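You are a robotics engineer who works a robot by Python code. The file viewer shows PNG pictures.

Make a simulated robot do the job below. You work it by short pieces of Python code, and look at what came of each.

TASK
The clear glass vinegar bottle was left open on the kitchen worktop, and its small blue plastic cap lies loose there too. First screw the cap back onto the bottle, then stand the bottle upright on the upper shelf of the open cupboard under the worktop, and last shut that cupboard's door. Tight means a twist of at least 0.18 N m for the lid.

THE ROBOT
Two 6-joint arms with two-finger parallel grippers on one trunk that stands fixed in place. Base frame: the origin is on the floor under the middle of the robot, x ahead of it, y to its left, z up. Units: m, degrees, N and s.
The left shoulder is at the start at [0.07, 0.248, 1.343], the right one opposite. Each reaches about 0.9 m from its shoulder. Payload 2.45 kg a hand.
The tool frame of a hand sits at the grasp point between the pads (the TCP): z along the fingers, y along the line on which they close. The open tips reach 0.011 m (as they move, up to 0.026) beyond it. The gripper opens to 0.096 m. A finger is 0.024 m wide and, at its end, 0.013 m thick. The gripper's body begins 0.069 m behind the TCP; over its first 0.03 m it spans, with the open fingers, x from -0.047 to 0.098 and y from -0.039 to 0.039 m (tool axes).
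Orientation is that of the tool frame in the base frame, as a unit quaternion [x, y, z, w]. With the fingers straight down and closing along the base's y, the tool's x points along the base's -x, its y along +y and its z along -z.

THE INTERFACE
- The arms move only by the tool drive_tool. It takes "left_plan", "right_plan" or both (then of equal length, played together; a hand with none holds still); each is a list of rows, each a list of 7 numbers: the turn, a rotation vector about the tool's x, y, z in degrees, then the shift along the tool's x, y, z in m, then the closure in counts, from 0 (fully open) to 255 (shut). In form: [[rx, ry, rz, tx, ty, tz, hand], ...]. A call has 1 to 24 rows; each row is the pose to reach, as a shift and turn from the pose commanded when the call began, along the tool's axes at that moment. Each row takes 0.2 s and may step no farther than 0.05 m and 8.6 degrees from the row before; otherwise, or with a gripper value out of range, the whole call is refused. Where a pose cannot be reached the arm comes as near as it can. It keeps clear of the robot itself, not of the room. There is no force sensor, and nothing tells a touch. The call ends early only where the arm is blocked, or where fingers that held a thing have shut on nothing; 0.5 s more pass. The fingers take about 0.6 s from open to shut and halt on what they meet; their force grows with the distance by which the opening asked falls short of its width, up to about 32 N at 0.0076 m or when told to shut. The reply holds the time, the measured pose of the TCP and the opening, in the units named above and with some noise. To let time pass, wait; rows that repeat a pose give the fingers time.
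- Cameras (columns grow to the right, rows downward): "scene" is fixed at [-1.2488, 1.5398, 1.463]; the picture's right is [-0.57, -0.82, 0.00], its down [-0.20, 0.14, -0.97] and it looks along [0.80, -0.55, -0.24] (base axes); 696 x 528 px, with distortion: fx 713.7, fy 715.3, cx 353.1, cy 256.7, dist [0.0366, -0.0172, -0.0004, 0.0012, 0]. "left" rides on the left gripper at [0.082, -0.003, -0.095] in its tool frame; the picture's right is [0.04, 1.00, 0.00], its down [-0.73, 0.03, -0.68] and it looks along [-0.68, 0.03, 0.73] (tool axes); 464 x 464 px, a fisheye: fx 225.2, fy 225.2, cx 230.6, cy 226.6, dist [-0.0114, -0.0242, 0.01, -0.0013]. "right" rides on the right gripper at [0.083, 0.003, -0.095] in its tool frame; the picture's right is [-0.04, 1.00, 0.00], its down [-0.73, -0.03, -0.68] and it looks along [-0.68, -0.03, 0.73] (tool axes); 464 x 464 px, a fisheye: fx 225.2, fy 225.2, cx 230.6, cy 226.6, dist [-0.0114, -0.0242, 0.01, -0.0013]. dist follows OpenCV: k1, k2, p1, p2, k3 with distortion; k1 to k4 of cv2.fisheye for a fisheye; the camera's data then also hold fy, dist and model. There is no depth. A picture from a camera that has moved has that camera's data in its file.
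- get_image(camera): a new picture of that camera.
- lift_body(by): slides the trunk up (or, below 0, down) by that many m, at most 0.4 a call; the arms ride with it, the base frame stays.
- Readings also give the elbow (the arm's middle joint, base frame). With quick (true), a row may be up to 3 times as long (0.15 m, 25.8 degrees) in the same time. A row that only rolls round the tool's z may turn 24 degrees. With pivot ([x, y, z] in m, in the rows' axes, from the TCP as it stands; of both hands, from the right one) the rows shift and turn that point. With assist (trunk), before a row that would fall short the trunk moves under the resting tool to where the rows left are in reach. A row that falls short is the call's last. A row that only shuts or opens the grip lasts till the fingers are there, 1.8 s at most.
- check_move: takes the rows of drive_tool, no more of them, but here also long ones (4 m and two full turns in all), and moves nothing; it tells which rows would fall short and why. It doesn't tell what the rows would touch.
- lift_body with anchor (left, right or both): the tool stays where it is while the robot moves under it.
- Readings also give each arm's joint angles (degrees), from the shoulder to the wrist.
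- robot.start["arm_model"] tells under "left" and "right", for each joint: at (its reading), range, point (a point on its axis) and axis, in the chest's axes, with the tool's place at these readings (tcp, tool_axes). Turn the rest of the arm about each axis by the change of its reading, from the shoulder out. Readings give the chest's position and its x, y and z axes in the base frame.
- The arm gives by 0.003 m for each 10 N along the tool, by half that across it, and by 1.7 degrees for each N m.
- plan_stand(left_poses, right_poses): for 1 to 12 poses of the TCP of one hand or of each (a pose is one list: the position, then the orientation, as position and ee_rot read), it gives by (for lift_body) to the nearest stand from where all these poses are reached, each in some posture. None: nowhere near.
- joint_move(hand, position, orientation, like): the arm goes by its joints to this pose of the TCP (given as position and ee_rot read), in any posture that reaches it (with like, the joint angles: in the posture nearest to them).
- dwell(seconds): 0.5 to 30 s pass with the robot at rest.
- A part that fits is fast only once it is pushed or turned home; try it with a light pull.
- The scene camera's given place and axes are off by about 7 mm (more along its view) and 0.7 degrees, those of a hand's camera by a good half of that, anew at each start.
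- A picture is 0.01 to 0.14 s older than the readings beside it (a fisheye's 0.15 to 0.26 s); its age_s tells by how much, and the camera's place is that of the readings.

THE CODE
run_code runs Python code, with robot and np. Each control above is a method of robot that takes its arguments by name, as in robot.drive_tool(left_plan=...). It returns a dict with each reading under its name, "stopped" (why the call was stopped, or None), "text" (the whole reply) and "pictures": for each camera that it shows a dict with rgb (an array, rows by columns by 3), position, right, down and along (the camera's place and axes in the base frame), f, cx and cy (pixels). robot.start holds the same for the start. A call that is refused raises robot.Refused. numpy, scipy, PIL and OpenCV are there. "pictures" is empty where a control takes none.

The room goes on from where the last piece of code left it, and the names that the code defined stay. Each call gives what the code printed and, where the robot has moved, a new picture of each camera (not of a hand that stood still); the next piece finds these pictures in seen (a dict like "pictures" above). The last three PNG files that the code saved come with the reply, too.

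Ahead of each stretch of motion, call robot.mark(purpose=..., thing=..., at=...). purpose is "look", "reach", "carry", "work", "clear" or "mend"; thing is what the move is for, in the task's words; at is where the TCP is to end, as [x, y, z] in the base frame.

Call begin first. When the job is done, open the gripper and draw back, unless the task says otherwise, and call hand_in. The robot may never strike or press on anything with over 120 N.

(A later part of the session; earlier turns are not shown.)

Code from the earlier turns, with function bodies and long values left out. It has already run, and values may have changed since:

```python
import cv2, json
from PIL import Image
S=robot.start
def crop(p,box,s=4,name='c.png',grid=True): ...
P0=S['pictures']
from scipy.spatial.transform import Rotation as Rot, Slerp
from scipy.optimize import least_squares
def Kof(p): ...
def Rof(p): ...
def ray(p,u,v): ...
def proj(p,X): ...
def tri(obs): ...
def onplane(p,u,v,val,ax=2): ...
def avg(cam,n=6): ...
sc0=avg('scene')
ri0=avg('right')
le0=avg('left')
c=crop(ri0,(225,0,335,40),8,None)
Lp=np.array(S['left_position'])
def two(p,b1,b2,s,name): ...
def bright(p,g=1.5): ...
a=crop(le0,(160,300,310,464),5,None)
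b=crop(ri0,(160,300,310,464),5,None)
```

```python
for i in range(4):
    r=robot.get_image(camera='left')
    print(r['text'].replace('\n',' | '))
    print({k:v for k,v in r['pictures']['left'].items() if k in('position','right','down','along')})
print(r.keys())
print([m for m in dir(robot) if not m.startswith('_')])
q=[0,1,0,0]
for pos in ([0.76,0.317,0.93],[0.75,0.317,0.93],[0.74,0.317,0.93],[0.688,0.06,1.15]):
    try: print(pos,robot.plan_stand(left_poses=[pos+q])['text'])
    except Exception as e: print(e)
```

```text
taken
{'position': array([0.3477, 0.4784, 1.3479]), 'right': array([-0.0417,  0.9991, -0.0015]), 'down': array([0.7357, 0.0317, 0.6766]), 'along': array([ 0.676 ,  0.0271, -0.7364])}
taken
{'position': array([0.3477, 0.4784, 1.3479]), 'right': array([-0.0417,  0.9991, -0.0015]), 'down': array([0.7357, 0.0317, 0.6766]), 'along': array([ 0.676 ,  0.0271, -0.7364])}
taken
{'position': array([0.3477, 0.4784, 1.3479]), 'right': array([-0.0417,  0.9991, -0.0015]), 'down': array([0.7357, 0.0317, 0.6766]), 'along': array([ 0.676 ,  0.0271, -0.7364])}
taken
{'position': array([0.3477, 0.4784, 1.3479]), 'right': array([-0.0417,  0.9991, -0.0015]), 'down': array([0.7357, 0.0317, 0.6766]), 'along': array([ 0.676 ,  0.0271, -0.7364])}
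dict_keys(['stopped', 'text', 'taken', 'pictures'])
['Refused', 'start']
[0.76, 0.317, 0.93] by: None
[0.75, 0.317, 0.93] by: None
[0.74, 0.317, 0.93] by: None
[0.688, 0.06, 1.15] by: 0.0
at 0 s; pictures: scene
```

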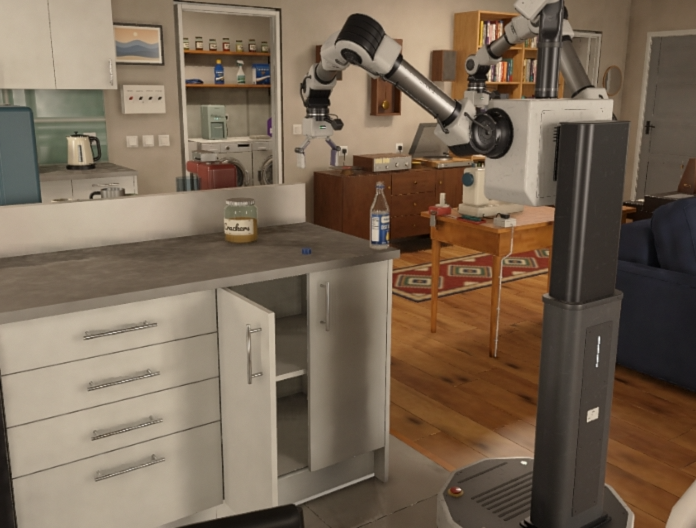

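```python
def orth(M):
    u,s,vt=np.linalg.svd(M); return u@vt
MT={'left':np.array([0.082,-0.003,-0.095]),'right':np.array([0.083,0.003,-0.095])}
MR={h:orth(Rot.from_quat(S[h+'_ee_rot']).as_matrix().T@Rof(P0[h])) for h in MT}
print(MR)
PIC={}
def reg(name,p,cam): p=dict(p); p['cam']=cam; PIC[name]=p; return p
reg('s0',sc0,'scene');reg('l0',le0,'left');reg('r0',ri0,'right')
CAL={c:np.zeros(6) for c in ['scene','left','right']}
def cor(p,cal=None,cam=None):
    if isinstance(p,str): p=PIC[p]
    c=(cal or CAL)[cam or p['cam']]; q=dict(p); R=orth(Rof(p))
    q['position']=p['position']+R@c[:3]; R=R@Rot.from_rotvec(c[3:]).as_matrix()
    q['right'],q['down'],q['along']=R.T; return q
def toolcam(h,cal=None,rgb=None):
    p=dict(P0[h]); p['cam']=h; p['position']=MT[h]; p['right'],p['down'],p['along']=MR[h].T
    if rgb is not None: p['rgb']=rgb
    return cor(p,cal)
def toolpose(p):
    if isinstance(p,str): p=PIC[p]
    h=p['cam']; R=orth(Rof(p))@MR[h].T; return p['position']-R@MT[h],R
OBS={
'cap':[('s0',306.0,250.7),('r0',407.3,180.3),('l0',164.5,225.5)],
'ring':[('s0',379.5,186.2),('r0',392.2,199),('l0',44,261.5)],
'ctop':[('s0',399.5,249.2),('r0',335,127),('l0',63.3,186.2)],
'cbot':[('s0',399.3,257.3),('l0',67.8,180.4)],
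'dbl':[('s0',310.5,471),('l0',207,115.5),('r0',335,100)],
'dbr':[('s0',383.5,446),('l0',150,117.3),('r0',284,94.3)],
'foot':[('s0',387.5,481),('l0',155,110.5),('r0',274.8,90.6)],
'hb':[('s0',327,330),('l0',178,143.5),('r0',379,118.5)],
'ht':[('s0',327.3,281.7),('l0',164,168),('r0',405,135)],
'odb':[('l0',270.7,60.8),('r0',382.8,62.8)],
'odt':[('s0',268.3,312.7),('l0',334,70)],
'red':[('s0',455.2,491.3),('l0',160,28.3),('r0',310.3,13.7)],
'led':[('s0',523.4,462.2),('l0',102.6,41.2),('r0',247.7,7.2)],
}
# gripper marks: (hand, side, u, v); point = (x, side*y, z)
GOBS={
'tipn':([0.011,0.048,0.011],[.0015,.0005,.001],[('left',-1,142.8,179),('left',1,318.2,186),('right',-1,149.8,194),('right',1,312.5,189.7)]),
'tipf':([-0.011,0.048,0.011],[.0015,.0005,.001],[('left',-1,150.4,212.5),('left',1,307.6,219),('right',-1,158.8,224),('right',1,305.3,220.5)]),
'basen':([0.011,0.048,-0.026],[.0015,.001,.01],[('left',-1,110,235.8),('left',1,347,244),('right',-1,124.3,249),('right',1,338.7,244)]),
'basef':([-0.011,0.048,-0.026],[.0015,.001,.01],[('left',-1,126.3,269),('left',1,329.2,274.5),('right',-1,140,277),('right',1,325.8,272.5)]),
'disc':([0.016,0.06,-0.03],[.01,.01,.01],[('left',-1,86,239),('left',1,372.5,247.7),('right',-1,101.7,252.6),('right',1,362.5,245.6)]),
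'palm':([0.02,0.02,-0.066],[.02,.02,.02],[('left',-1,172,318.7),('left',1,291.5,320.7),('right',-1,179.3,316.3),('right',1,281.5,315)]),
'disp':([0.03,0.012,-0.09],[.02,.02,.02],[('left',-1,184.3,438.5),('left',1,285.3,437),('right',-1,187.7,412.7),('right',1,270.8,412.7)]),
}
EXTRA=[]  # functions (cal,pts)->list of residuals
def tipobs(cal,pts):
    t,R=toolpose('l0'); s=cor('s0',cal)
    return list((proj(s,t+R@[0,0,0.011])-[317.0,166.3])/1.0)
EXTRA.append(tipobs)
EXTRA.append(lambda cal,pts:[pts['foot'][2]/0.004,(pts['dbl'][2]-pts['dbr'][2])/0.002,(pts['hb'][0]-pts['ht'][0])/0.002,(pts['hb'][1]-pts['ht'][1])/0.002,(pts['cap'][2]-pts['ctop'][2]-0.009)/0.002])
def bundle(verbose=True):
    names=list(OBS); gn=list(GOBS); cams=['scene','left','right']
    x0=np.concatenate([CAL[c] for c in cams]+[tri([(cor(o[0]),o[1],o[2]) for o in OBS[n]])[0] for n in names]+[GOBS[g][0] for g in gn])
    def un(x):
        cal={c:x[6*i:6*i+6] for i,c in enumerate(cams)}
        pts={n:x[18+3*i:21+3*i] for i,n in enumerate(names+gn)}; return cal,pts
    def f(x):
        cal,pts=un(x); r=[]
        r+=list(cal['scene']/[.006,.006,.012,.01,.01,.01])
        for h in cams[1:]: r+=list(cal[h]/[.0035,.0035,.006,.006,.006,.006])
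        cp={k:cor(k,cal) for k in {o[0] for n in names for o in OBS[n]}}
        for n in names:
            for o in OBS[n]: r+=list((proj(cp[o[0]],pts[n])-o[1:3])/(o[3] if len(o)>3 else 0.6))
        tc={h:toolcam(h,cal) for h in cams[1:]}
        for g in gn:
            r+=list((pts[g]-GOBS[g][0])/GOBS[g][1])
            for h,s,u,v in GOBS[g][2]: r+=list((proj(tc[h],pts[g]*[1,s,1])-[u,v])/0.7)
        r+=[(pts['tipn'][0]+pts['tipf'][0])/.0003,(pts['basen'][0]+pts['basef'][0])/.0003,(pts['tipn'][2]-pts['tipf'][2])/.0005,(pts['basen'][2]-pts['basef'][2])/.0003]
        for e in EXTRA: r+=list(e(cal,pts))
        return np.array(r)
    s=least_squares(f,x0,x_scale=0.01,loss='soft_l1',f_scale=2)
    cal,pts=un(s.x); sd=np.sqrt(np.diag(np.linalg.inv(s.jac.T@s.jac))); cs,ps=un(sd)
    CAL.update(cal)
    if verbose:
        print('cost',s.cost,len(s.fun)-len(x0))
        for c in cams: print(c,cal[c][:3],np.degrees(cal[c][3:]),'+-',cs[c][:3],np.degrees(cs[c][3:]))
        for n in names: print(n,pts[n],ps[n],[np.round(proj(cor(o[0]),pts[n])-o[1:3],1).tolist() for o in OBS[n]])
        for n in gn: print(n,pts[n],ps[n])
    return pts
PT=bundle()
```

```text
{'left': array([[ 0.0417, -0.7343, -0.6775],
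       [ 0.9991,  0.0317,  0.0271],
       [ 0.0016, -0.678 ,  0.735 ]]), 'right': array([[-0.0407, -0.7329, -0.6792],
       [ 0.9992, -0.0313, -0.0261],
       [-0.0022, -0.6797,  0.7335]])}
cost 20.3452683463252 100
scene [ 0.0013 -0.0012 -0.0046] [ 0.2288  0.4736 -0.2054] +- [0.0049 0.0055 0.0072] [0.1395 0.1297 0.175 ]
left [-0.0001  0.003   0.0106] [-0.3985 -0.0199 -0.1634] +- [0.0002 0.0007 0.001 ] [0.2292 0.0956 0.0897]
right [-0.0008  0.0011  0.001 ] [ 0.2449  0.3289 -0.247 ] +- [0.0002 0.0007 0.0011] [0.2211 0.0989 0.0958]
cap [0.7601 0.3183 0.9137] [0.0027 0.0016 0.0022] [[-0.1, 0.1], [-0.5, -0.2], [0.1, -0.0]]
ring [0.6909 0.0636 1.1229] [0.0016 0.0015 0.0017] [[-0.3, -0.4], [-0.2, -0.3], [0.0, 0.1]]
ctop [0.6319 0.0128 0.9027] [0.0024 0.0019 0.0021] [[0.7, 0.6], [0.8, 1.0], [-0.8, -0.1]]
cbot [0.6298 0.0175 0.8769] [0.0037 0.0038 0.0034] [[0.0, -0.0], [0.0, 0.0]]
dbl [0.671  0.3617 0.148 ] [0.0053 0.0024 0.0039] [[0.2, 0.2], [-0.2, -0.0], [0.5, 0.5]]
dbr [0.6687 0.0441 0.148 ] [0.0051 0.0025 0.0039] [[-0.1, -0.0], [-0.0, -0.1], [-0.1, -0.1]]
foot [ 0.6672  0.0231 -0.0029] [0.0057 0.0028 0.0036] [[-0.1, -0.1], [-0.5, 0.3], [0.4, -0.4]]
hb [0.6292 0.3183 0.6691] [0.0028 0.0015 0.0028] [[0.2, 0.3], [-0.3, 0.3], [0.3, -0.1]]
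ht [0.629  0.3176 0.8372] [0.0025 0.0014 0.0023] [[-0.0, -0.3], [0.4, 0.2], [-0.3, -0.4]]
odb [0.3437 0.6696 0.1588] [0.0052 0.0045 0.0112] [[-0.0, -0.2], [-0.0, 0.2]]
odt [0.3445 0.6882 0.8754] [0.0022 0.0017 0.0025] [[0.1, 0.0], [0.1, 0.1]]
red [0.1722 0.1501 0.2511] [0.0045 0.0022 0.0038] [[-0.1, -0.1], [0.1, -0.2], [-0.2, 0.0]]
led [ 0.1726 -0.1548  0.2513] [0.0045 0.0025 0.0041] [[-0.1, -0.0], [0.0, -0.1], [-0.2, -0.0]]
tipn [0.0119 0.0479 0.011 ] [0.0003 0.0004 0.0007]
tipf [-0.0119  0.0478  0.0109] [0.0003 0.0004 0.0007]
basen [ 0.0111  0.0491 -0.0317] [0.0003 0.0004 0.0008]
basef [-0.0111  0.0489 -0.0317] [0.0003 0.0004 0.0008]
disc [ 0.0145  0.0583 -0.037 ] [0.003  0.0028 0.0027]
palm [ 0.0198  0.0152 -0.0672] [0.0028 0.0008 0.0015]
disp [ 0.0295  0.0087 -0.0962] [0.0021 0.0004 0.001 ]
at 0 s; pictures: none, as the robot has not moved
```

```python
s,l,r_=cor('s0'),cor('l0'),cor('r0')
print('bottle top',onplane(s,379.5,181.8,0.691,0),'shoulder',onplane(s,379.5,208.5,0.691,0),'bottom',onplane(s,379,246.5,0.691,0))
dist=np.linalg.norm(PT['ring']-s['position']); print('dia',19.5/713.7*2.47,'cap',9.2/713.7*np.linalg.norm(PT['cap']-s['position']))
for x in (0.68,0.69,0.70,0.71):
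    print(x,'shelf scene',onplane(s,276,375.5,x,0),onplane(s,303,369,x,0),'left',onplane(l,197,146.5,x,0),onplane(l,276,150.3,x,0))
print('door top hinge',onplane(s,216.5,287.5,0.668,0),'door inner top',onplane(s,274,312,0.344,0))
print('open handle',onplane(s,248,324,0.727,1),onplane(s,249.3,383,0.727,1))
print('jar',tri([(s,240,201),(r_,407,270)]))
AM=S['arm_model']
def fk(h,q,chest=None,full=False):
    m=AM[h]; R=np.eye(3); t=np.zeros(3); pts=[]
    for i in range(7):
        p=np.array(m['point'][i]); pts.append(R@p+t)
        a=np.array(m['axis'][i])
        if not a.any(): continue
        Ri=Rot.from_rotvec(a/np.linalg.norm(a)*np.radians(q[i]-m['at'][i])).as_matrix()
        t=t+R@(p-Ri@p); R=R@Ri
    c=np.array([0.0043,0.0012,1.3429 if chest is None else chest]); C=np.array(S['chest axes']).T
    P=c+C@(R@np.array(m['tcp'])+t); RR=C@R@np.array(m['tool_axes']).T
    return (P,orth(RR),[c+C@p for p in pts]) if full else (P,orth(RR))
IDX=[0,1,3,4,5,6]
def ik(h,P,R,q0,chest=None,lim=True):
    rg=np.array(AM[h]['range'])[IDX]
    def f(x):
        q=np.zeros(7); q[IDX]=x; p,r=fk(h,q,chest)
        return np.concatenate([(p-P)*1000,Rot.from_matrix(r@R.T).as_rotvec()*300])
    x0=np.clip(np.array(q0,float)[IDX],rg[:,0]+.01,rg[:,1]-.01)
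    s=least_squares(f,x0,bounds=(rg[:,0],rg[:,1]) if lim else (-np.inf,np.inf),max_nfev=60)
    q=np.zeros(7); q[IDX]=s.x
    return q,np.linalg.norm(s.fun)
def allik(h,P,R,chest=None,n=14):
    rg=np.array(AM[h]['range']); out=[]; rs=np.random.RandomState(0)
    for i in range(n):
        q,e=ik(h,np.array(P),R,rs.uniform(rg[:,0],rg[:,1]),chest)
        if e<0.5 and not any(np.abs(q-o).max()<2 for o in out): out.append(q)
    return out
def Rz(a): return Rot.from_euler('z',a,degrees=True).as_matrix()
def Ry(a): return Rot.from_euler('y',a,degrees=True).as_matrix()
def Rx(a): return Rot.from_euler('x',a,degrees=True).as_matrix()
DOWN=np.diag([-1.,1,-1])
def ori(az,tilt,roll=0): return Rz(az)@Ry(-tilt)@DOWN@Rz(roll)   # tilt 0 = down, 90 = level toward az
print(fk('left',S['left_joint angles'])[0],fk('right',S['right_joint angles'])[0])
for ch in (1.34,1.25,1.15):
    print('chest',ch)
    for tilt in (0,4,8,12):
        print(' cap tilt',tilt,ik('left',np.array([0.76,0.318,0.932]),ori(6,tilt,-90),S['left_joint angles'],ch))
    print(' screw',ik('left',np.array([0.691,0.064,1.15]),ori(0,0,-90),S['left_joint angles'],ch))
    for az in (30,45,60,90):
        print(' right az',az,[q.round(0).tolist() for q in allik('right',[0.691,0.064,0.99],ori(az,90),ch,8)])
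```

```text
bottle top [0.691  0.0624 1.1365] shoulder [0.691  0.0607 1.0439] bottom [0.691  0.0605 0.9092]
dia 0.06748633879781421 cap 0.031184095657149996
0.68 shelf scene [0.68   0.4863 0.5316] [0.68   0.383  0.5301] left [0.68   0.3669 0.5716] [0.68   0.6582 0.5725]
0.69 shelf scene [0.69   0.4809 0.5268] [0.69   0.377  0.5252] left [0.69   0.3634 0.5478] [0.69   0.6637 0.5487]
0.7 shelf scene [0.7    0.4754 0.522 ] [0.7    0.371  0.5204] left [0.7    0.36   0.5239] [0.7    0.6693 0.5248]
0.71 shelf scene [0.71   0.47   0.5171] [0.71   0.365  0.5156] left [0.71   0.3565 0.5001] [0.71   0.6748 0.501 ]
door top hinge [0.668  0.6887 0.8671] door inner top [0.344  0.6717 0.8745]
open handle [0.3881 0.727  0.8392] [0.3909 0.727  0.6694]
jar (array([1.0627, 0.4098, 1.0525]), [[-0.2, -0.6], [-0.2, -0.5]])
[0.4275 0.4795 1.2551] [ 0.5598 -0.2495  1.3255]
chest 1.34
 cap tilt 0 (array([ 78.2045,   5.6006,   0.    ,  10.4042,   1.2361, -65.037 ,  90.0453]), np.float64(27.108603807934692))
 cap tilt 4 (array([ 77.9129,   5.5886,   0.    ,  10.4048,   1.2596, -61.9493,  90.0481]), np.float64(15.775085734060594))
 cap tilt 8 (array([ 77.5689,   5.5748,   0.    ,  10.4048,   1.288 , -58.7591,  90.0512]), np.float64(4.622521627583418))
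 cap tilt 12 (array([ 84.7375,   5.6689,   0.    ,  27.2394,   0.6018, -45.5238,  90.0264]), np.float64(1.1120068648683447e-11))
 screw (array([115.522 , -17.9344,   0.    ,  50.8362,   8.492 , -63.8437, 102.5114]), np.float64(1.4696812160681667e-12))
 right az 30 []
 right az 45 [[84.0, -18.0, 0.0, 65.0, -28.0, 72.0, 7.0]]
 right az 60 [[81.0, -13.0, 0.0, 55.0, -51.0, 71.0, 19.0], [81.0, -13.0, 0.0, 55.0, 129.0, -71.0, -161.0]]
 right az 90 []
chest 1.25
 cap tilt 0 (array([ 85.4994,   5.7656,   0.    ,  10.4046,   0.4636, -73.9976,  90.1275]), np.float64(10.445856452224648))
 cap tilt 4 (array([ 88.8001,   5.7988,   0.    ,  18.0397,   0.1111, -66.7652,  90.1607]), np.float64(3.9606991792637974e-13))
 cap tilt 8 (array([ 96.0844,   5.955 ,   0.    ,  34.7796,  -0.7989, -53.273 ,  90.4611]), np.float64(7.732879620703275e-13))
 cap tilt 12 (array([ 99.7802,   6.0821,   0.    ,  43.8811,  -1.4661, -43.8511,  90.8415]), np.float64(2.5969262244363687e-12))
 screw (array([121.6693, -17.447 ,   0.    ,  46.5021,   9.4093, -74.1783, 102.3844]), np.float64(4.3783075176759005e-13))
 right az 30 []
 right az 45 [[99.0, -21.0, 0.0, 80.0, -25.0, 75.0, 11.0]]
 right az 60 [[96.0, -15.0, 0.0, 72.0, -47.0, 74.0, 19.0], [96.0, -15.0, 0.0, 72.0, 133.0, -74.0, -161.0]]
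 right az 90 [[80.0, -9.0, 0.0, 28.0, -86.0, 82.0, 52.0], [80.0, -9.0, 0.0, 28.0, 94.0, -82.0, -128.0]]
chest 1.15
 cap tilt 0 (array([ 93.7799,   5.8402,   0.    ,  10.4051,  -0.3918, -83.0156,  90.2125]), np.float64(3.1239992919347306))
 cap tilt 4 (array([102.9195,   5.9923,   0.    ,  30.6169,  -1.4546, -68.2382,  90.5984]), np.float64(4.1629496985588527e-13))
 cap tilt 8 (array([107.6726,   6.1401,   0.    ,  41.4383,  -2.2008, -58.1524,  91.0427]), np.float64(2.6260920347257794e-13))
 cap tilt 12 (array([110.9855,   6.2797,   0.    ,  49.3285,  -2.9304, -49.5684,  91.5588]), np.float64(5.083601642652537e-12))
 screw (array([122.6351, -16.1493,   0.    ,  30.2488,   8.6233, -91.3315, 103.9028]), np.float64(2.775674257820844e-13))
 right az 30 []
 right az 45 []
 right az 60 [[111.0, -17.0, 0.0, 83.0, -45.0, 74.0, 24.0], [111.0, -17.0, 0.0, 83.0, 135.0, -74.0, -156.0]]
 right az 90 [[98.0, -10.0, 0.0, 50.0, -82.0, 83.0, 48.0], [98.0, -10.0, 0.0, 50.0, 98.0, -83.0, -132.0]]
at 0 s; pictures: none, as the robot has not moved
```

```python
ST={h:(np.array(S[h+'_position']),Rot.from_quat(S[h+'_ee_rot']).as_matrix()) for h in MT}
LAST=S
def row(start,P,R,g):
    p0,R0=start
    return [float(v) for v in np.degrees(Rot.from_matrix(R0.T@R).as_rotvec())]+[float(v) for v in R0.T@(np.array(P)-p0)]+[int(round(g))]
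def chk(h,poses,g=0):
    r=robot.check_move(**{h+'_plan':[row(ST[h],P,R,g) for P,R in poses]}); return r['text']
for ch in (1.25,1.20,1.15):
    dz=1.3429-ch
    for tilt in (2,4,6,8):
        print(ch,tilt,chk('left',[([0.70,0.318,1.05+dz],ori(6,tilt,0)),([0.76,0.318,0.933+dz],ori(6,tilt,0))]).replace('\n',' | '))
    print(ch,'right',chk('right',[([0.64,-0.05,1.035+dz],ori(65,80,0)),([0.691,0.064,1.015+dz],ori(65,80,0))]).replace('\n',' | '))
    print(ch,'screw',chk('left',[([0.691,0.064,1.19+dz],ori(0,0,0))]).replace('\n',' | '))
```

```text
1.25 2 left hand would fall short: row 2 (row 2: the arm is stretched; short by 0.005 m and 0.0 degrees; the last pose is in reach with the trunk moved by -0.05 m; with assist the robot looks for a place from which the rows are in reach)
1.25 4 every row is in reach
1.25 6 every row is in reach
1.25 8 every row is in reach
1.25 right every row is in reach
1.25 screw every row is in reach
1.2 2 every row is in reach
1.2 4 every row is in reach
1.2 6 every row is in reach
1.2 8 every row is in reach
1.2 right every row is in reach
1.2 screw every row is in reach
1.15 2 every row is in reach
1.15 4 every row is in reach
1.15 6 every row is in reach
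1.15 8 every row is in reach
1.15 right every row is in reach
1.15 screw every row is in reach
at 0 s; pictures: scene
```

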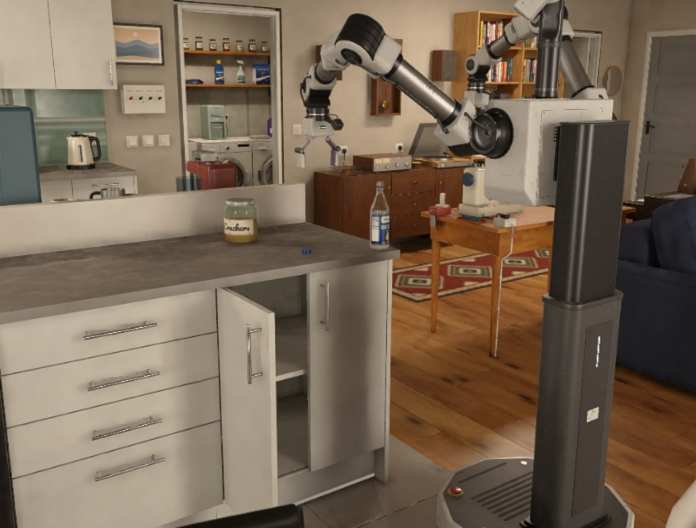

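```python
for ch in (1.19,1.17):
    dz=1.3429-ch
    for tilt in (0,1):
        print(ch,tilt,chk('left',[([0.70,0.318,1.05+dz],ori(6,tilt,0)),([0.76,0.318,0.933+dz],ori(6,tilt,0))]).replace('\n',' | '))
    print(ch,'screw',chk('left',[([0.691,0.064,1.19+dz],ori(0,0,0))]).replace('\n',' | '))
GR={'left':0,'right':0}
def cnt(w): return int(round(255*(1-w/0.096)))
def upd(r):
    global LAST
    LAST=r
    for h in MT:
        if h+'_position' in r: ST[h]=(np.array(r[h+'_position']),Rot.from_quat(r[h+'_ee_rot']).as_matrix())
    return r
def bez(ctrl,s):
    c=[np.array(p,float) for p in ctrl]
    while len(c)>1: c=[(1-s)*a+s*b for a,b in zip(c[:-1],c[1:])]
    return c[0]
def ease(n,a=0.5):
    t=np.arange(1,n+1)/n; return (1-a)*t+a*(3*t**2-2*t**3)
def slerp(R0,R1,s): return R0@Rot.from_rotvec(Rot.from_matrix(R0.T@R1).as_rotvec()*s).as_matrix()
def path(h,ctrl,R1,g,n,start=None,a=0.5,g0=None):
    p0,R0=start or ST[h]; g0=GR[h] if g0 is None else g0
    return [(bez([p0]+list(ctrl),s),slerp(R0,R1,s),g0+(g-g0)*min(1,1.3*s)) for s in ease(n,a)]
def audit(h,pl,chest=None,q=None,start=None,every=3):
    q=np.array(LAST[h+'_joint angles']) if q is None else q; ch=chest or LAST['chest position'][2]; pp,RR=start or ST[h]; md=ma=0
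    for i,(P,R,g) in enumerate(pl):
        md=max(md,np.linalg.norm(P-pp)); ma=max(ma,np.degrees(Rot.from_matrix(RR.T@R).magnitude())); pp,RR=P,R
        q,e=ik(h,np.array(P)-[0.004,0.002,-0.002],R,q,ch)
        if i%every==0 or i==len(pl)-1 or e>1: print(h,i,np.round(P,3),q.round(0),round(e,1),'elbow',fk(h,q,ch,True)[2][3].round(2))
    print('max step',round(md,4),round(ma,2)); return q
def go(left=None,right=None,start=None,**kw):
    a={}
    for h,pl in (('left',left),('right',right)):
        if pl is not None: a[h+'_plan']=[row((start or ST)[h],P,R,g) for P,R,g in pl]
    r=robot.drive_tool(**a,**kw); upd(r)
    for h,pl in (('left',left),('right',right)):
        if pl is not None:
            GR[h]=int(round(pl[-1][2]))
            print(h,'err',ST[h][0]-pl[-1][0],np.degrees(Rot.from_matrix(ST[h][1]@pl[-1][1].T).as_rotvec()).round(2))
    print(r['text']); return r
dz=-0.16
sl=(ST['left'][0]+[0,0,dz],ST['left'][1]); sr=(ST['right'][0]+[0,0,dz],ST['right'][1])
RB=ori(65,80,0); BOT=np.array([0.691,0.0636,1.012])
plL=path('left',[[0.70,0.34,1.08],[0.757,0.318,0.99]],ori(6,1.5,-80),cnt(0.056),16,sl)
plR=path('right',[[0.60,-0.17,1.07],BOT-0.095*RB[:,2]],RB,0,16,sr)
audit('left',plL,1.183,start=sl); audit('right',plR,1.183,start=sr,every=1)
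```

```text
1.19 0 left hand would fall short: row 2 (row 2: the arm is stretched; short by 0.005 m and 0.0 degrees; the last pose is in reach with the trunk moved by -0.05 m; with assist the robot looks for a place from which the rows are in reach)
1.19 1 every row is in reach
1.19 screw every row is in reach
1.17 0 left hand would fall short: row 2 (row 2: the arm is stretched; short by 0.003 m and 0.0 degrees; another posture of the arm reaches the last pose; with assist the robot looks for a place from which the rows are in reach)
1.17 1 every row is in reach
1.17 screw every row is in reach
left 0 [0.451 0.472 1.092] [165.  47.   0. 109. -52. -63.  18.] 0.0 elbow [0.17 0.52 1.42]
left 3 [0.532 0.429 1.084] [150.  29.   0.  97. -31. -54.  22.] 0.0 elbow [0.26 0.43 1.45]
left 6 [0.621 0.384 1.068] [137.  17.   0.  80. -14. -56.  33.] 0.0 elbow [0.34 0.36 1.42]
left 9 [0.692 0.348 1.043] [124.  10.   0.  60.  -6. -62.  50.] 0.0 elbow [0.39 0.31 1.36]
left 12 [0.737 0.327 1.014] [113.   7.   0.  42.  -3. -69.  68.] 0.0 elbow [0.43 0.29 1.3 ]
left 15 [0.757 0.318 0.99 ] [104.   6.   0.  29.  -2. -74.  81.] 0.0 elbow [0.44 0.29 1.25]
max step 0.0342 6.7
right 0 [ 0.567 -0.242  1.157] [152.   0.   0.  94.   2. -56.  -3.] 0.0 elbow [ 0.27 -0.25  1.5 ]
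right 1 [ 0.57  -0.234  1.149] [153.   0.   0.  96.   5. -51.  -8.] 0.0 elbow [ 0.27 -0.25  1.5 ]
right 2 [ 0.574 -0.224  1.139] [153.   0.   0. 100.   9. -44. -14.] 0.0 elbow [ 0.27 -0.25  1.5 ]
right 3 [ 0.579 -0.213  1.128] [153.   1.   0. 103.  16. -38. -23.] 0.0 elbow [ 0.27 -0.25  1.5 ]
right 4 [ 0.585 -0.2    1.117] [152.   1.   0. 106.  27. -32. -37.] 0.0 elbow [ 0.27 -0.25  1.5 ]
right 5 [ 0.591 -0.185  1.105] [151.   1.   0. 108.  43. -27. -56.] 0.0 elbow [ 0.28 -0.25  1.5 ]
right 6 [ 0.597 -0.169  1.094] [149.   1.   0. 110.  64. -26. -80.] 0.0 elbow [ 0.29 -0.26  1.49]
right 7 [ 0.604 -0.152  1.083] [ 146.    1.    0.  112.   83.  -29. -103.] 0.0 elbow [ 0.3  -0.25  1.48]
right 8 [ 0.611 -0.134  1.073] [ 143.    0.    0.  112.   97.  -34. -121.] 0.0 elbow [ 0.32 -0.25  1.47]
right 9 [ 0.618 -0.116  1.063] [ 139.   -0.    0.  112.  105.  -41. -133.] 0.0 elbow [ 0.34 -0.25  1.45]
right 10 [ 0.625 -0.097  1.055] [ 136.   -1.    0.  110.  110.  -48. -141.] 0.0 elbow [ 0.36 -0.24  1.43]
right 11 [ 0.631 -0.079  1.048] [ 132.   -2.    0.  108.  113.  -55. -147.] 0.0 elbow [ 0.37 -0.23  1.41]
right 12 [ 0.637 -0.061  1.041] [ 128.   -3.    0.  105.  114.  -60. -151.] 0.0 elbow [ 0.38 -0.23  1.39]
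right 13 [ 0.643 -0.046  1.036] [ 125.   -5.    0.  102.  115.  -65. -154.] 0.0 elbow [ 0.4  -0.22  1.37]
right 14 [ 0.648 -0.032  1.032] [ 122.   -6.    0.   99.  115.  -69. -156.] 0.0 elbow [ 0.4  -0.21  1.35]
right 15 [ 0.651 -0.021  1.028] [ 120.   -6.    0.   96.  116.  -72. -158.] 0.0 elbow [ 0.41 -0.21  1.34]
max step 0.0219 7.76
at 0 s; pictures: scene
```

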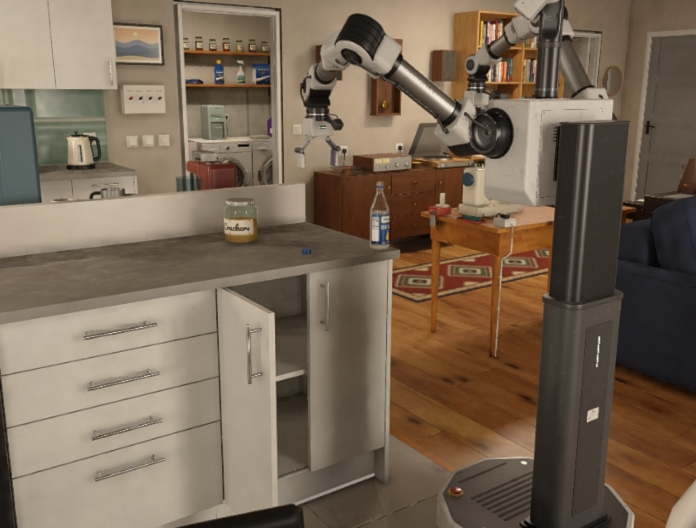

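```python
robot.mark(purpose='reach',thing='small blue plastic cap (left hand) and vinegar bottle (right hand)',at=[0.76,0.318,0.933])
r=upd(robot.lift_body(by=-0.15)); print(r['text'])
l1=reg('l1',avg('left',4),'left'); r1=reg('r1',avg('right',4),'right')
print(toolpose('l1')[0],toolpose('r1')[0])
RB=ori(68,80,0)
plL=path('left',[[0.70,0.34,1.08],[0.757,0.318,0.985]],ori(6,2,-80),cnt(0.056),17)
plR=path('right',[[0.60,-0.17,1.07],BOT-0.085*RB[:,2]],RB,0,17)
print(robot.check_move(left_plan=[row(ST['left'],*p) for p in plL],right_plan=[row(ST['right'],*p) for p in plR])['text'])
r=go(plL,plR)
l2=reg('l2',avg('left',4),'left'); r2=reg('r2',avg('right',4),'right')
print(toolpose('l2')[0],toolpose('r2')[0])
crop(l2,(80,60,380,330),4,'a.png'); crop(r2,(80,60,380,330),4,'b.png')
```

```text
clock: 2.5
left_position: [0.4319, 0.4814, 1.1031]
left_ee_rot: [0.0, 1.0, -0.001, -0.002]
left_grip_width: 0.0963
left_joint angles: [170.1, 52.5, 0.0, 111.2, -57.6, -67.9, 18.0]
left_elbow: [0.1379, 0.5471, 1.4123]
right_position: [0.5644, -0.2476, 1.1735]
right_ee_rot: [-0.001, 1.0, -0.001, -0.001]
right_grip_width: 0.0957
right_joint angles: [151.9, 0.0, 0.0, 91.8, -0.1, -60.0, 0.0]
right_elbow: [0.2738, -0.2451, 1.5115]
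trunk travel left (down, up): [-0.677, 0.163]
chest position: [0.0037, 0.001, 1.1934]
chest axes: [[1.0, 0.0, -0.0029], [0.0, 1.0, -0.0013], [0.0029, 0.0013, 1.0]]
[0.4308 0.4806 1.1049] [ 0.5649 -0.2483  1.1733]
every row is in reach
left err [-0.0017  0.0006  0.0018] [0.37 0.02 0.03]
right err [-0.001  -0.0011  0.0025] [ 0.31 -0.22 -0.27]
clock: 7.4
left_position: [0.7553, 0.3186, 0.9868]
left_ee_rot: [-0.682, 0.731, -0.008, 0.016]
left_grip_width: 0.0566
left_joint angles: [105.8, 5.9, 0.0, 34.1, -2.2, -69.2, 81.1]
left_elbow: [0.4397, 0.2868, 1.265]
right_position: [0.6586, -0.0151, 1.0293]
right_ee_rot: [-0.426, 0.634, 0.359, 0.536]
right_grip_width: 0.0957
right_joint angles: [116.9, -6.4, 0.0, 91.9, 112.8, -72.2, -156.0]
right_elbow: [0.4188, -0.2056, 1.3344]
left joints allow a turn about the tool's z of: [250.0, -90.0]
right joints allow a turn about the tool's z of: [320.0, -10.0]
trunk travel left (down, up): [-0.677, 0.163]
chest position: [0.006, 0.0002, 1.194]
chest axes: [[1.0, 0.0, -0.005], [0.0, 1.0, -0.0006], [0.005, 0.0006, 1.0]]
[0.7542 0.3168 0.9877] [ 0.659  -0.0155  1.0285]
at 7 s; pictures: scene, right, left, a.png, b.png
```

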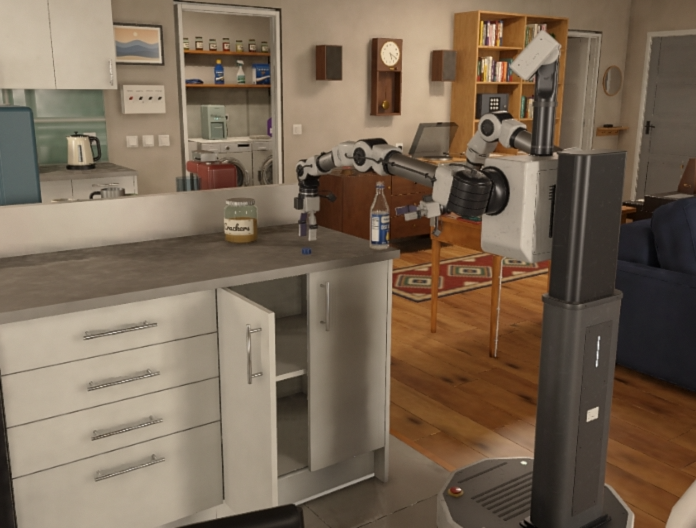

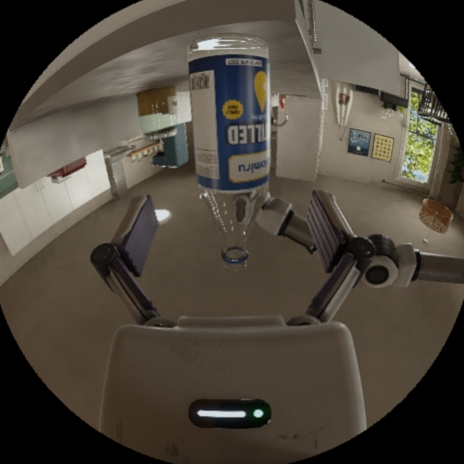

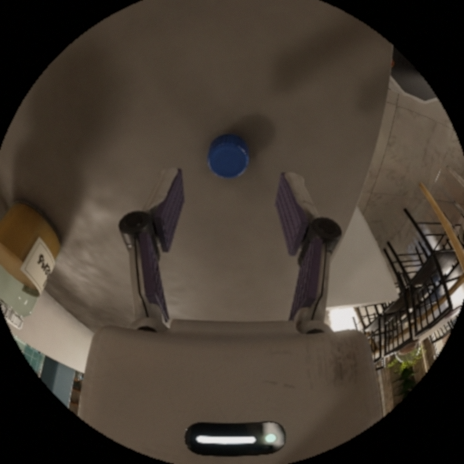

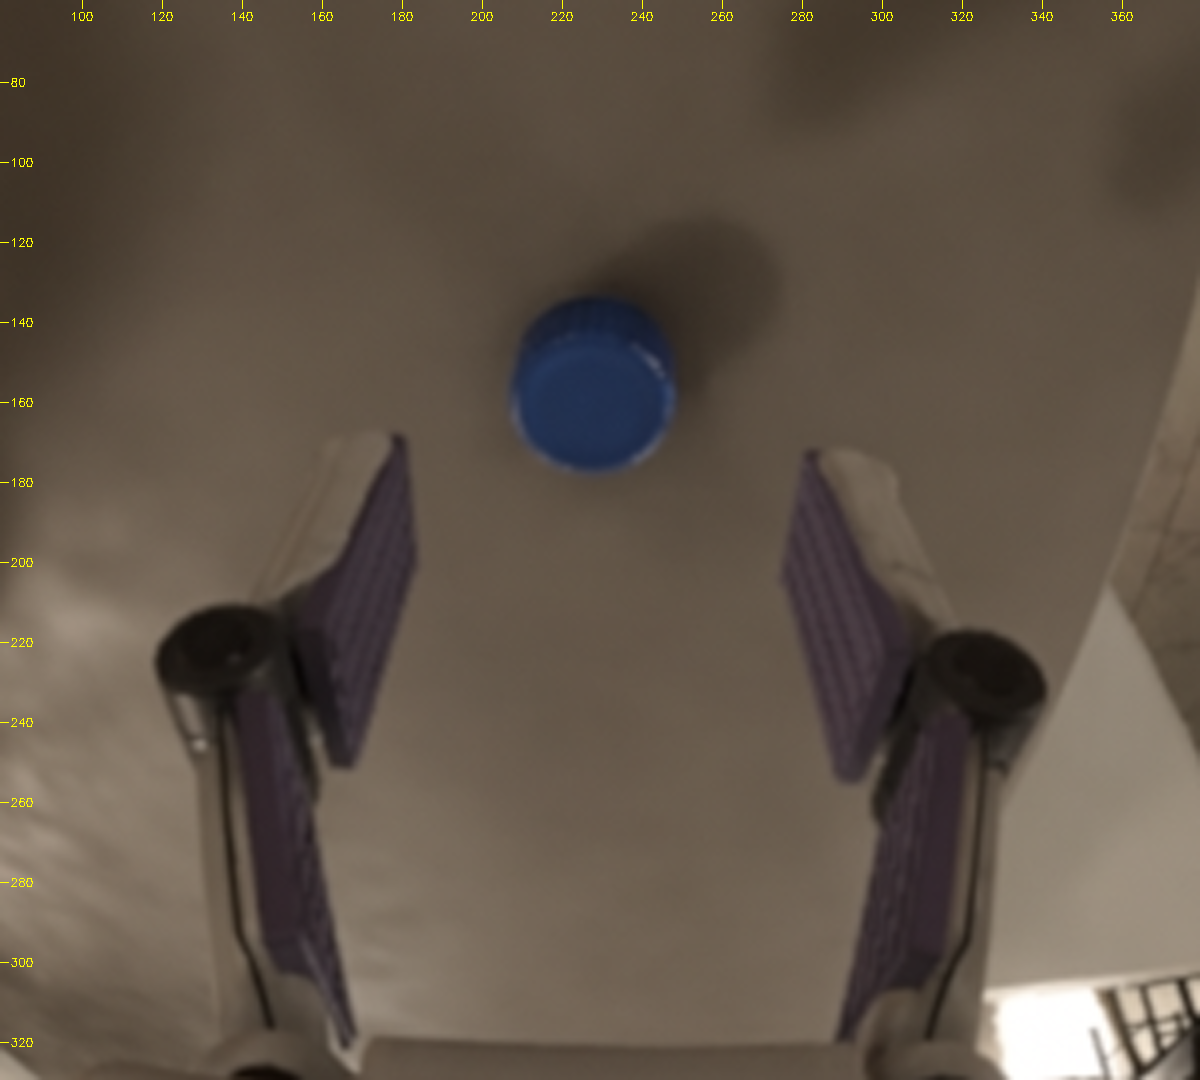

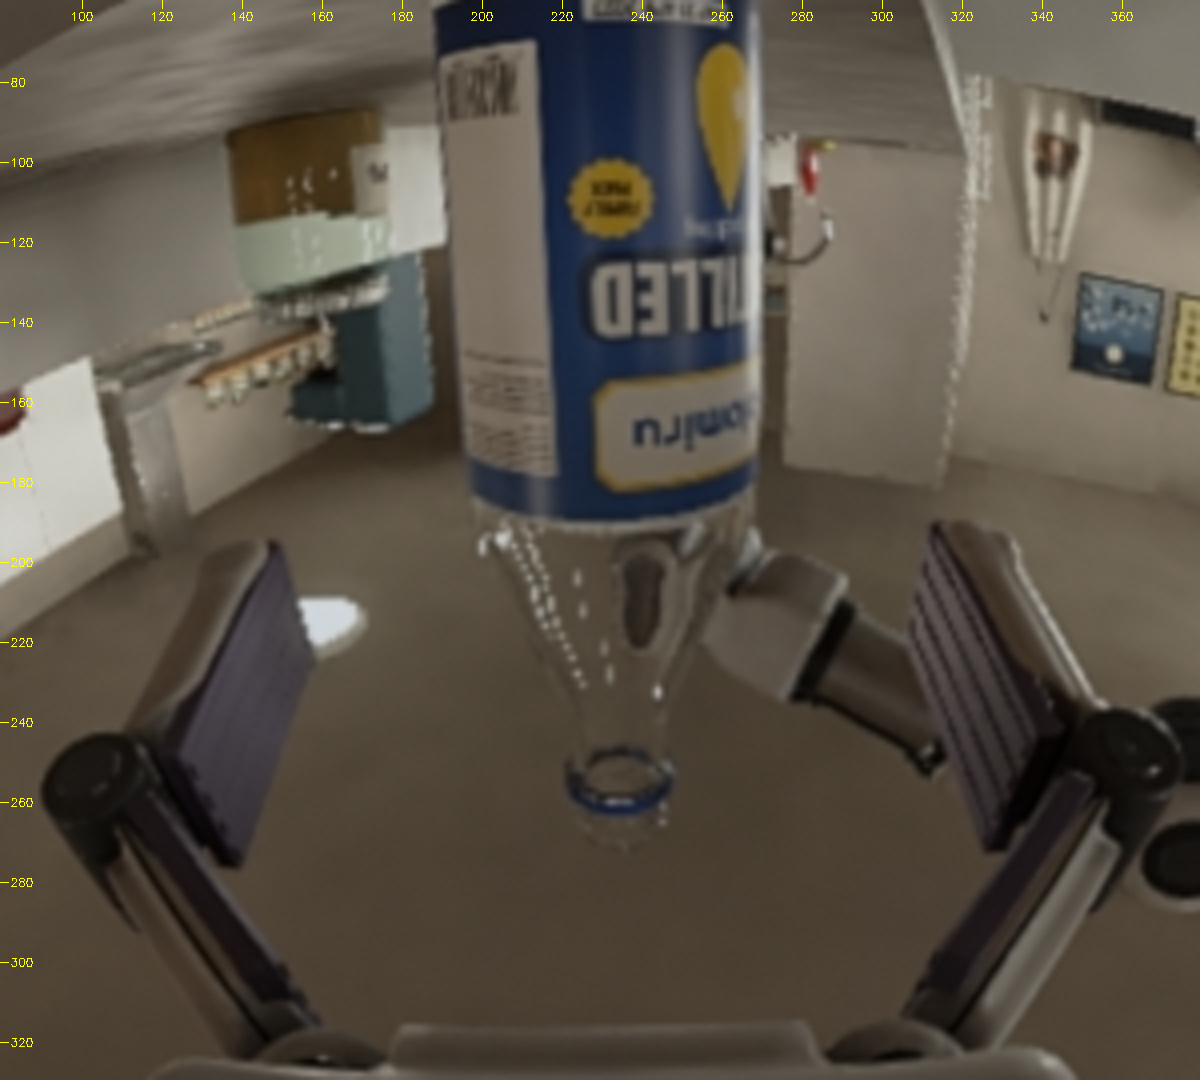

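```python
s2=reg('s2',avg('scene',4),'scene')
def around(name,X,half=20,s=10,g=1.4,mark=True):
    p=cor(name); u=proj(p,X); x0=int(np.clip(u[0]-half,0,p['rgb'].shape[1]-2*half)); y0=int(np.clip(u[1]-half,0,p['rgb'].shape[0]-2*half))
    c=crop(bright(p,g),(x0,y0,x0+2*half,y0+2*half),s,None)
    if mark: cv2.drawMarker(c,(int((u[0]-x0+.5)*s),int((u[1]-y0+.5)*s)),(255,0,0),0,8)
    cv2.putText(c,name,(c.shape[1]-40,c.shape[0]-8),0,0.6,(0,255,0),1); print(name,u.round(1))
    return c
Image.fromarray(np.vstack([np.hstack([around(n,PT['cap'],24) for n in('l1','r1','l2')]),np.hstack([around(n,PT['ring'],24) for n in('l1','r1','r2')])])).save('a.png')
Image.fromarray(np.hstack([around(n,PT['ctop'],24) for n in('l1','r1')]+[around('s2',toolpose('l2')[0]+[0,0,-0.022],24)])).save('b.png')
crop(bright(r2),(170,20,290,280),5,'c.png')
tc=toolcam('left')
for u,v,sd in ((180.7,168,-1),(281,171.8,1),(184,199,-1),(274.5,203,1)): print(onplane(tc,u,v,sd*0.0283,1))
```

```text
l1 [152.  269.9]
r1 [433.4 209.4]
l2 [226.4 152.4]
l1 [ 19.9 315.5]
r1 [432.6 256.9]
r2 [234.1 252.7]
l1 [ 34.8 220.6]
r1 [365.9 153. ]
s2 [307. 236.]
[ 0.0132 -0.0283  0.0207]
[0.0123 0.0283 0.0225]
[-0.0091 -0.0283  0.0216]
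[-0.0108  0.0283  0.0232]
at 7 s; pictures: a.png, b.png, c.png
```

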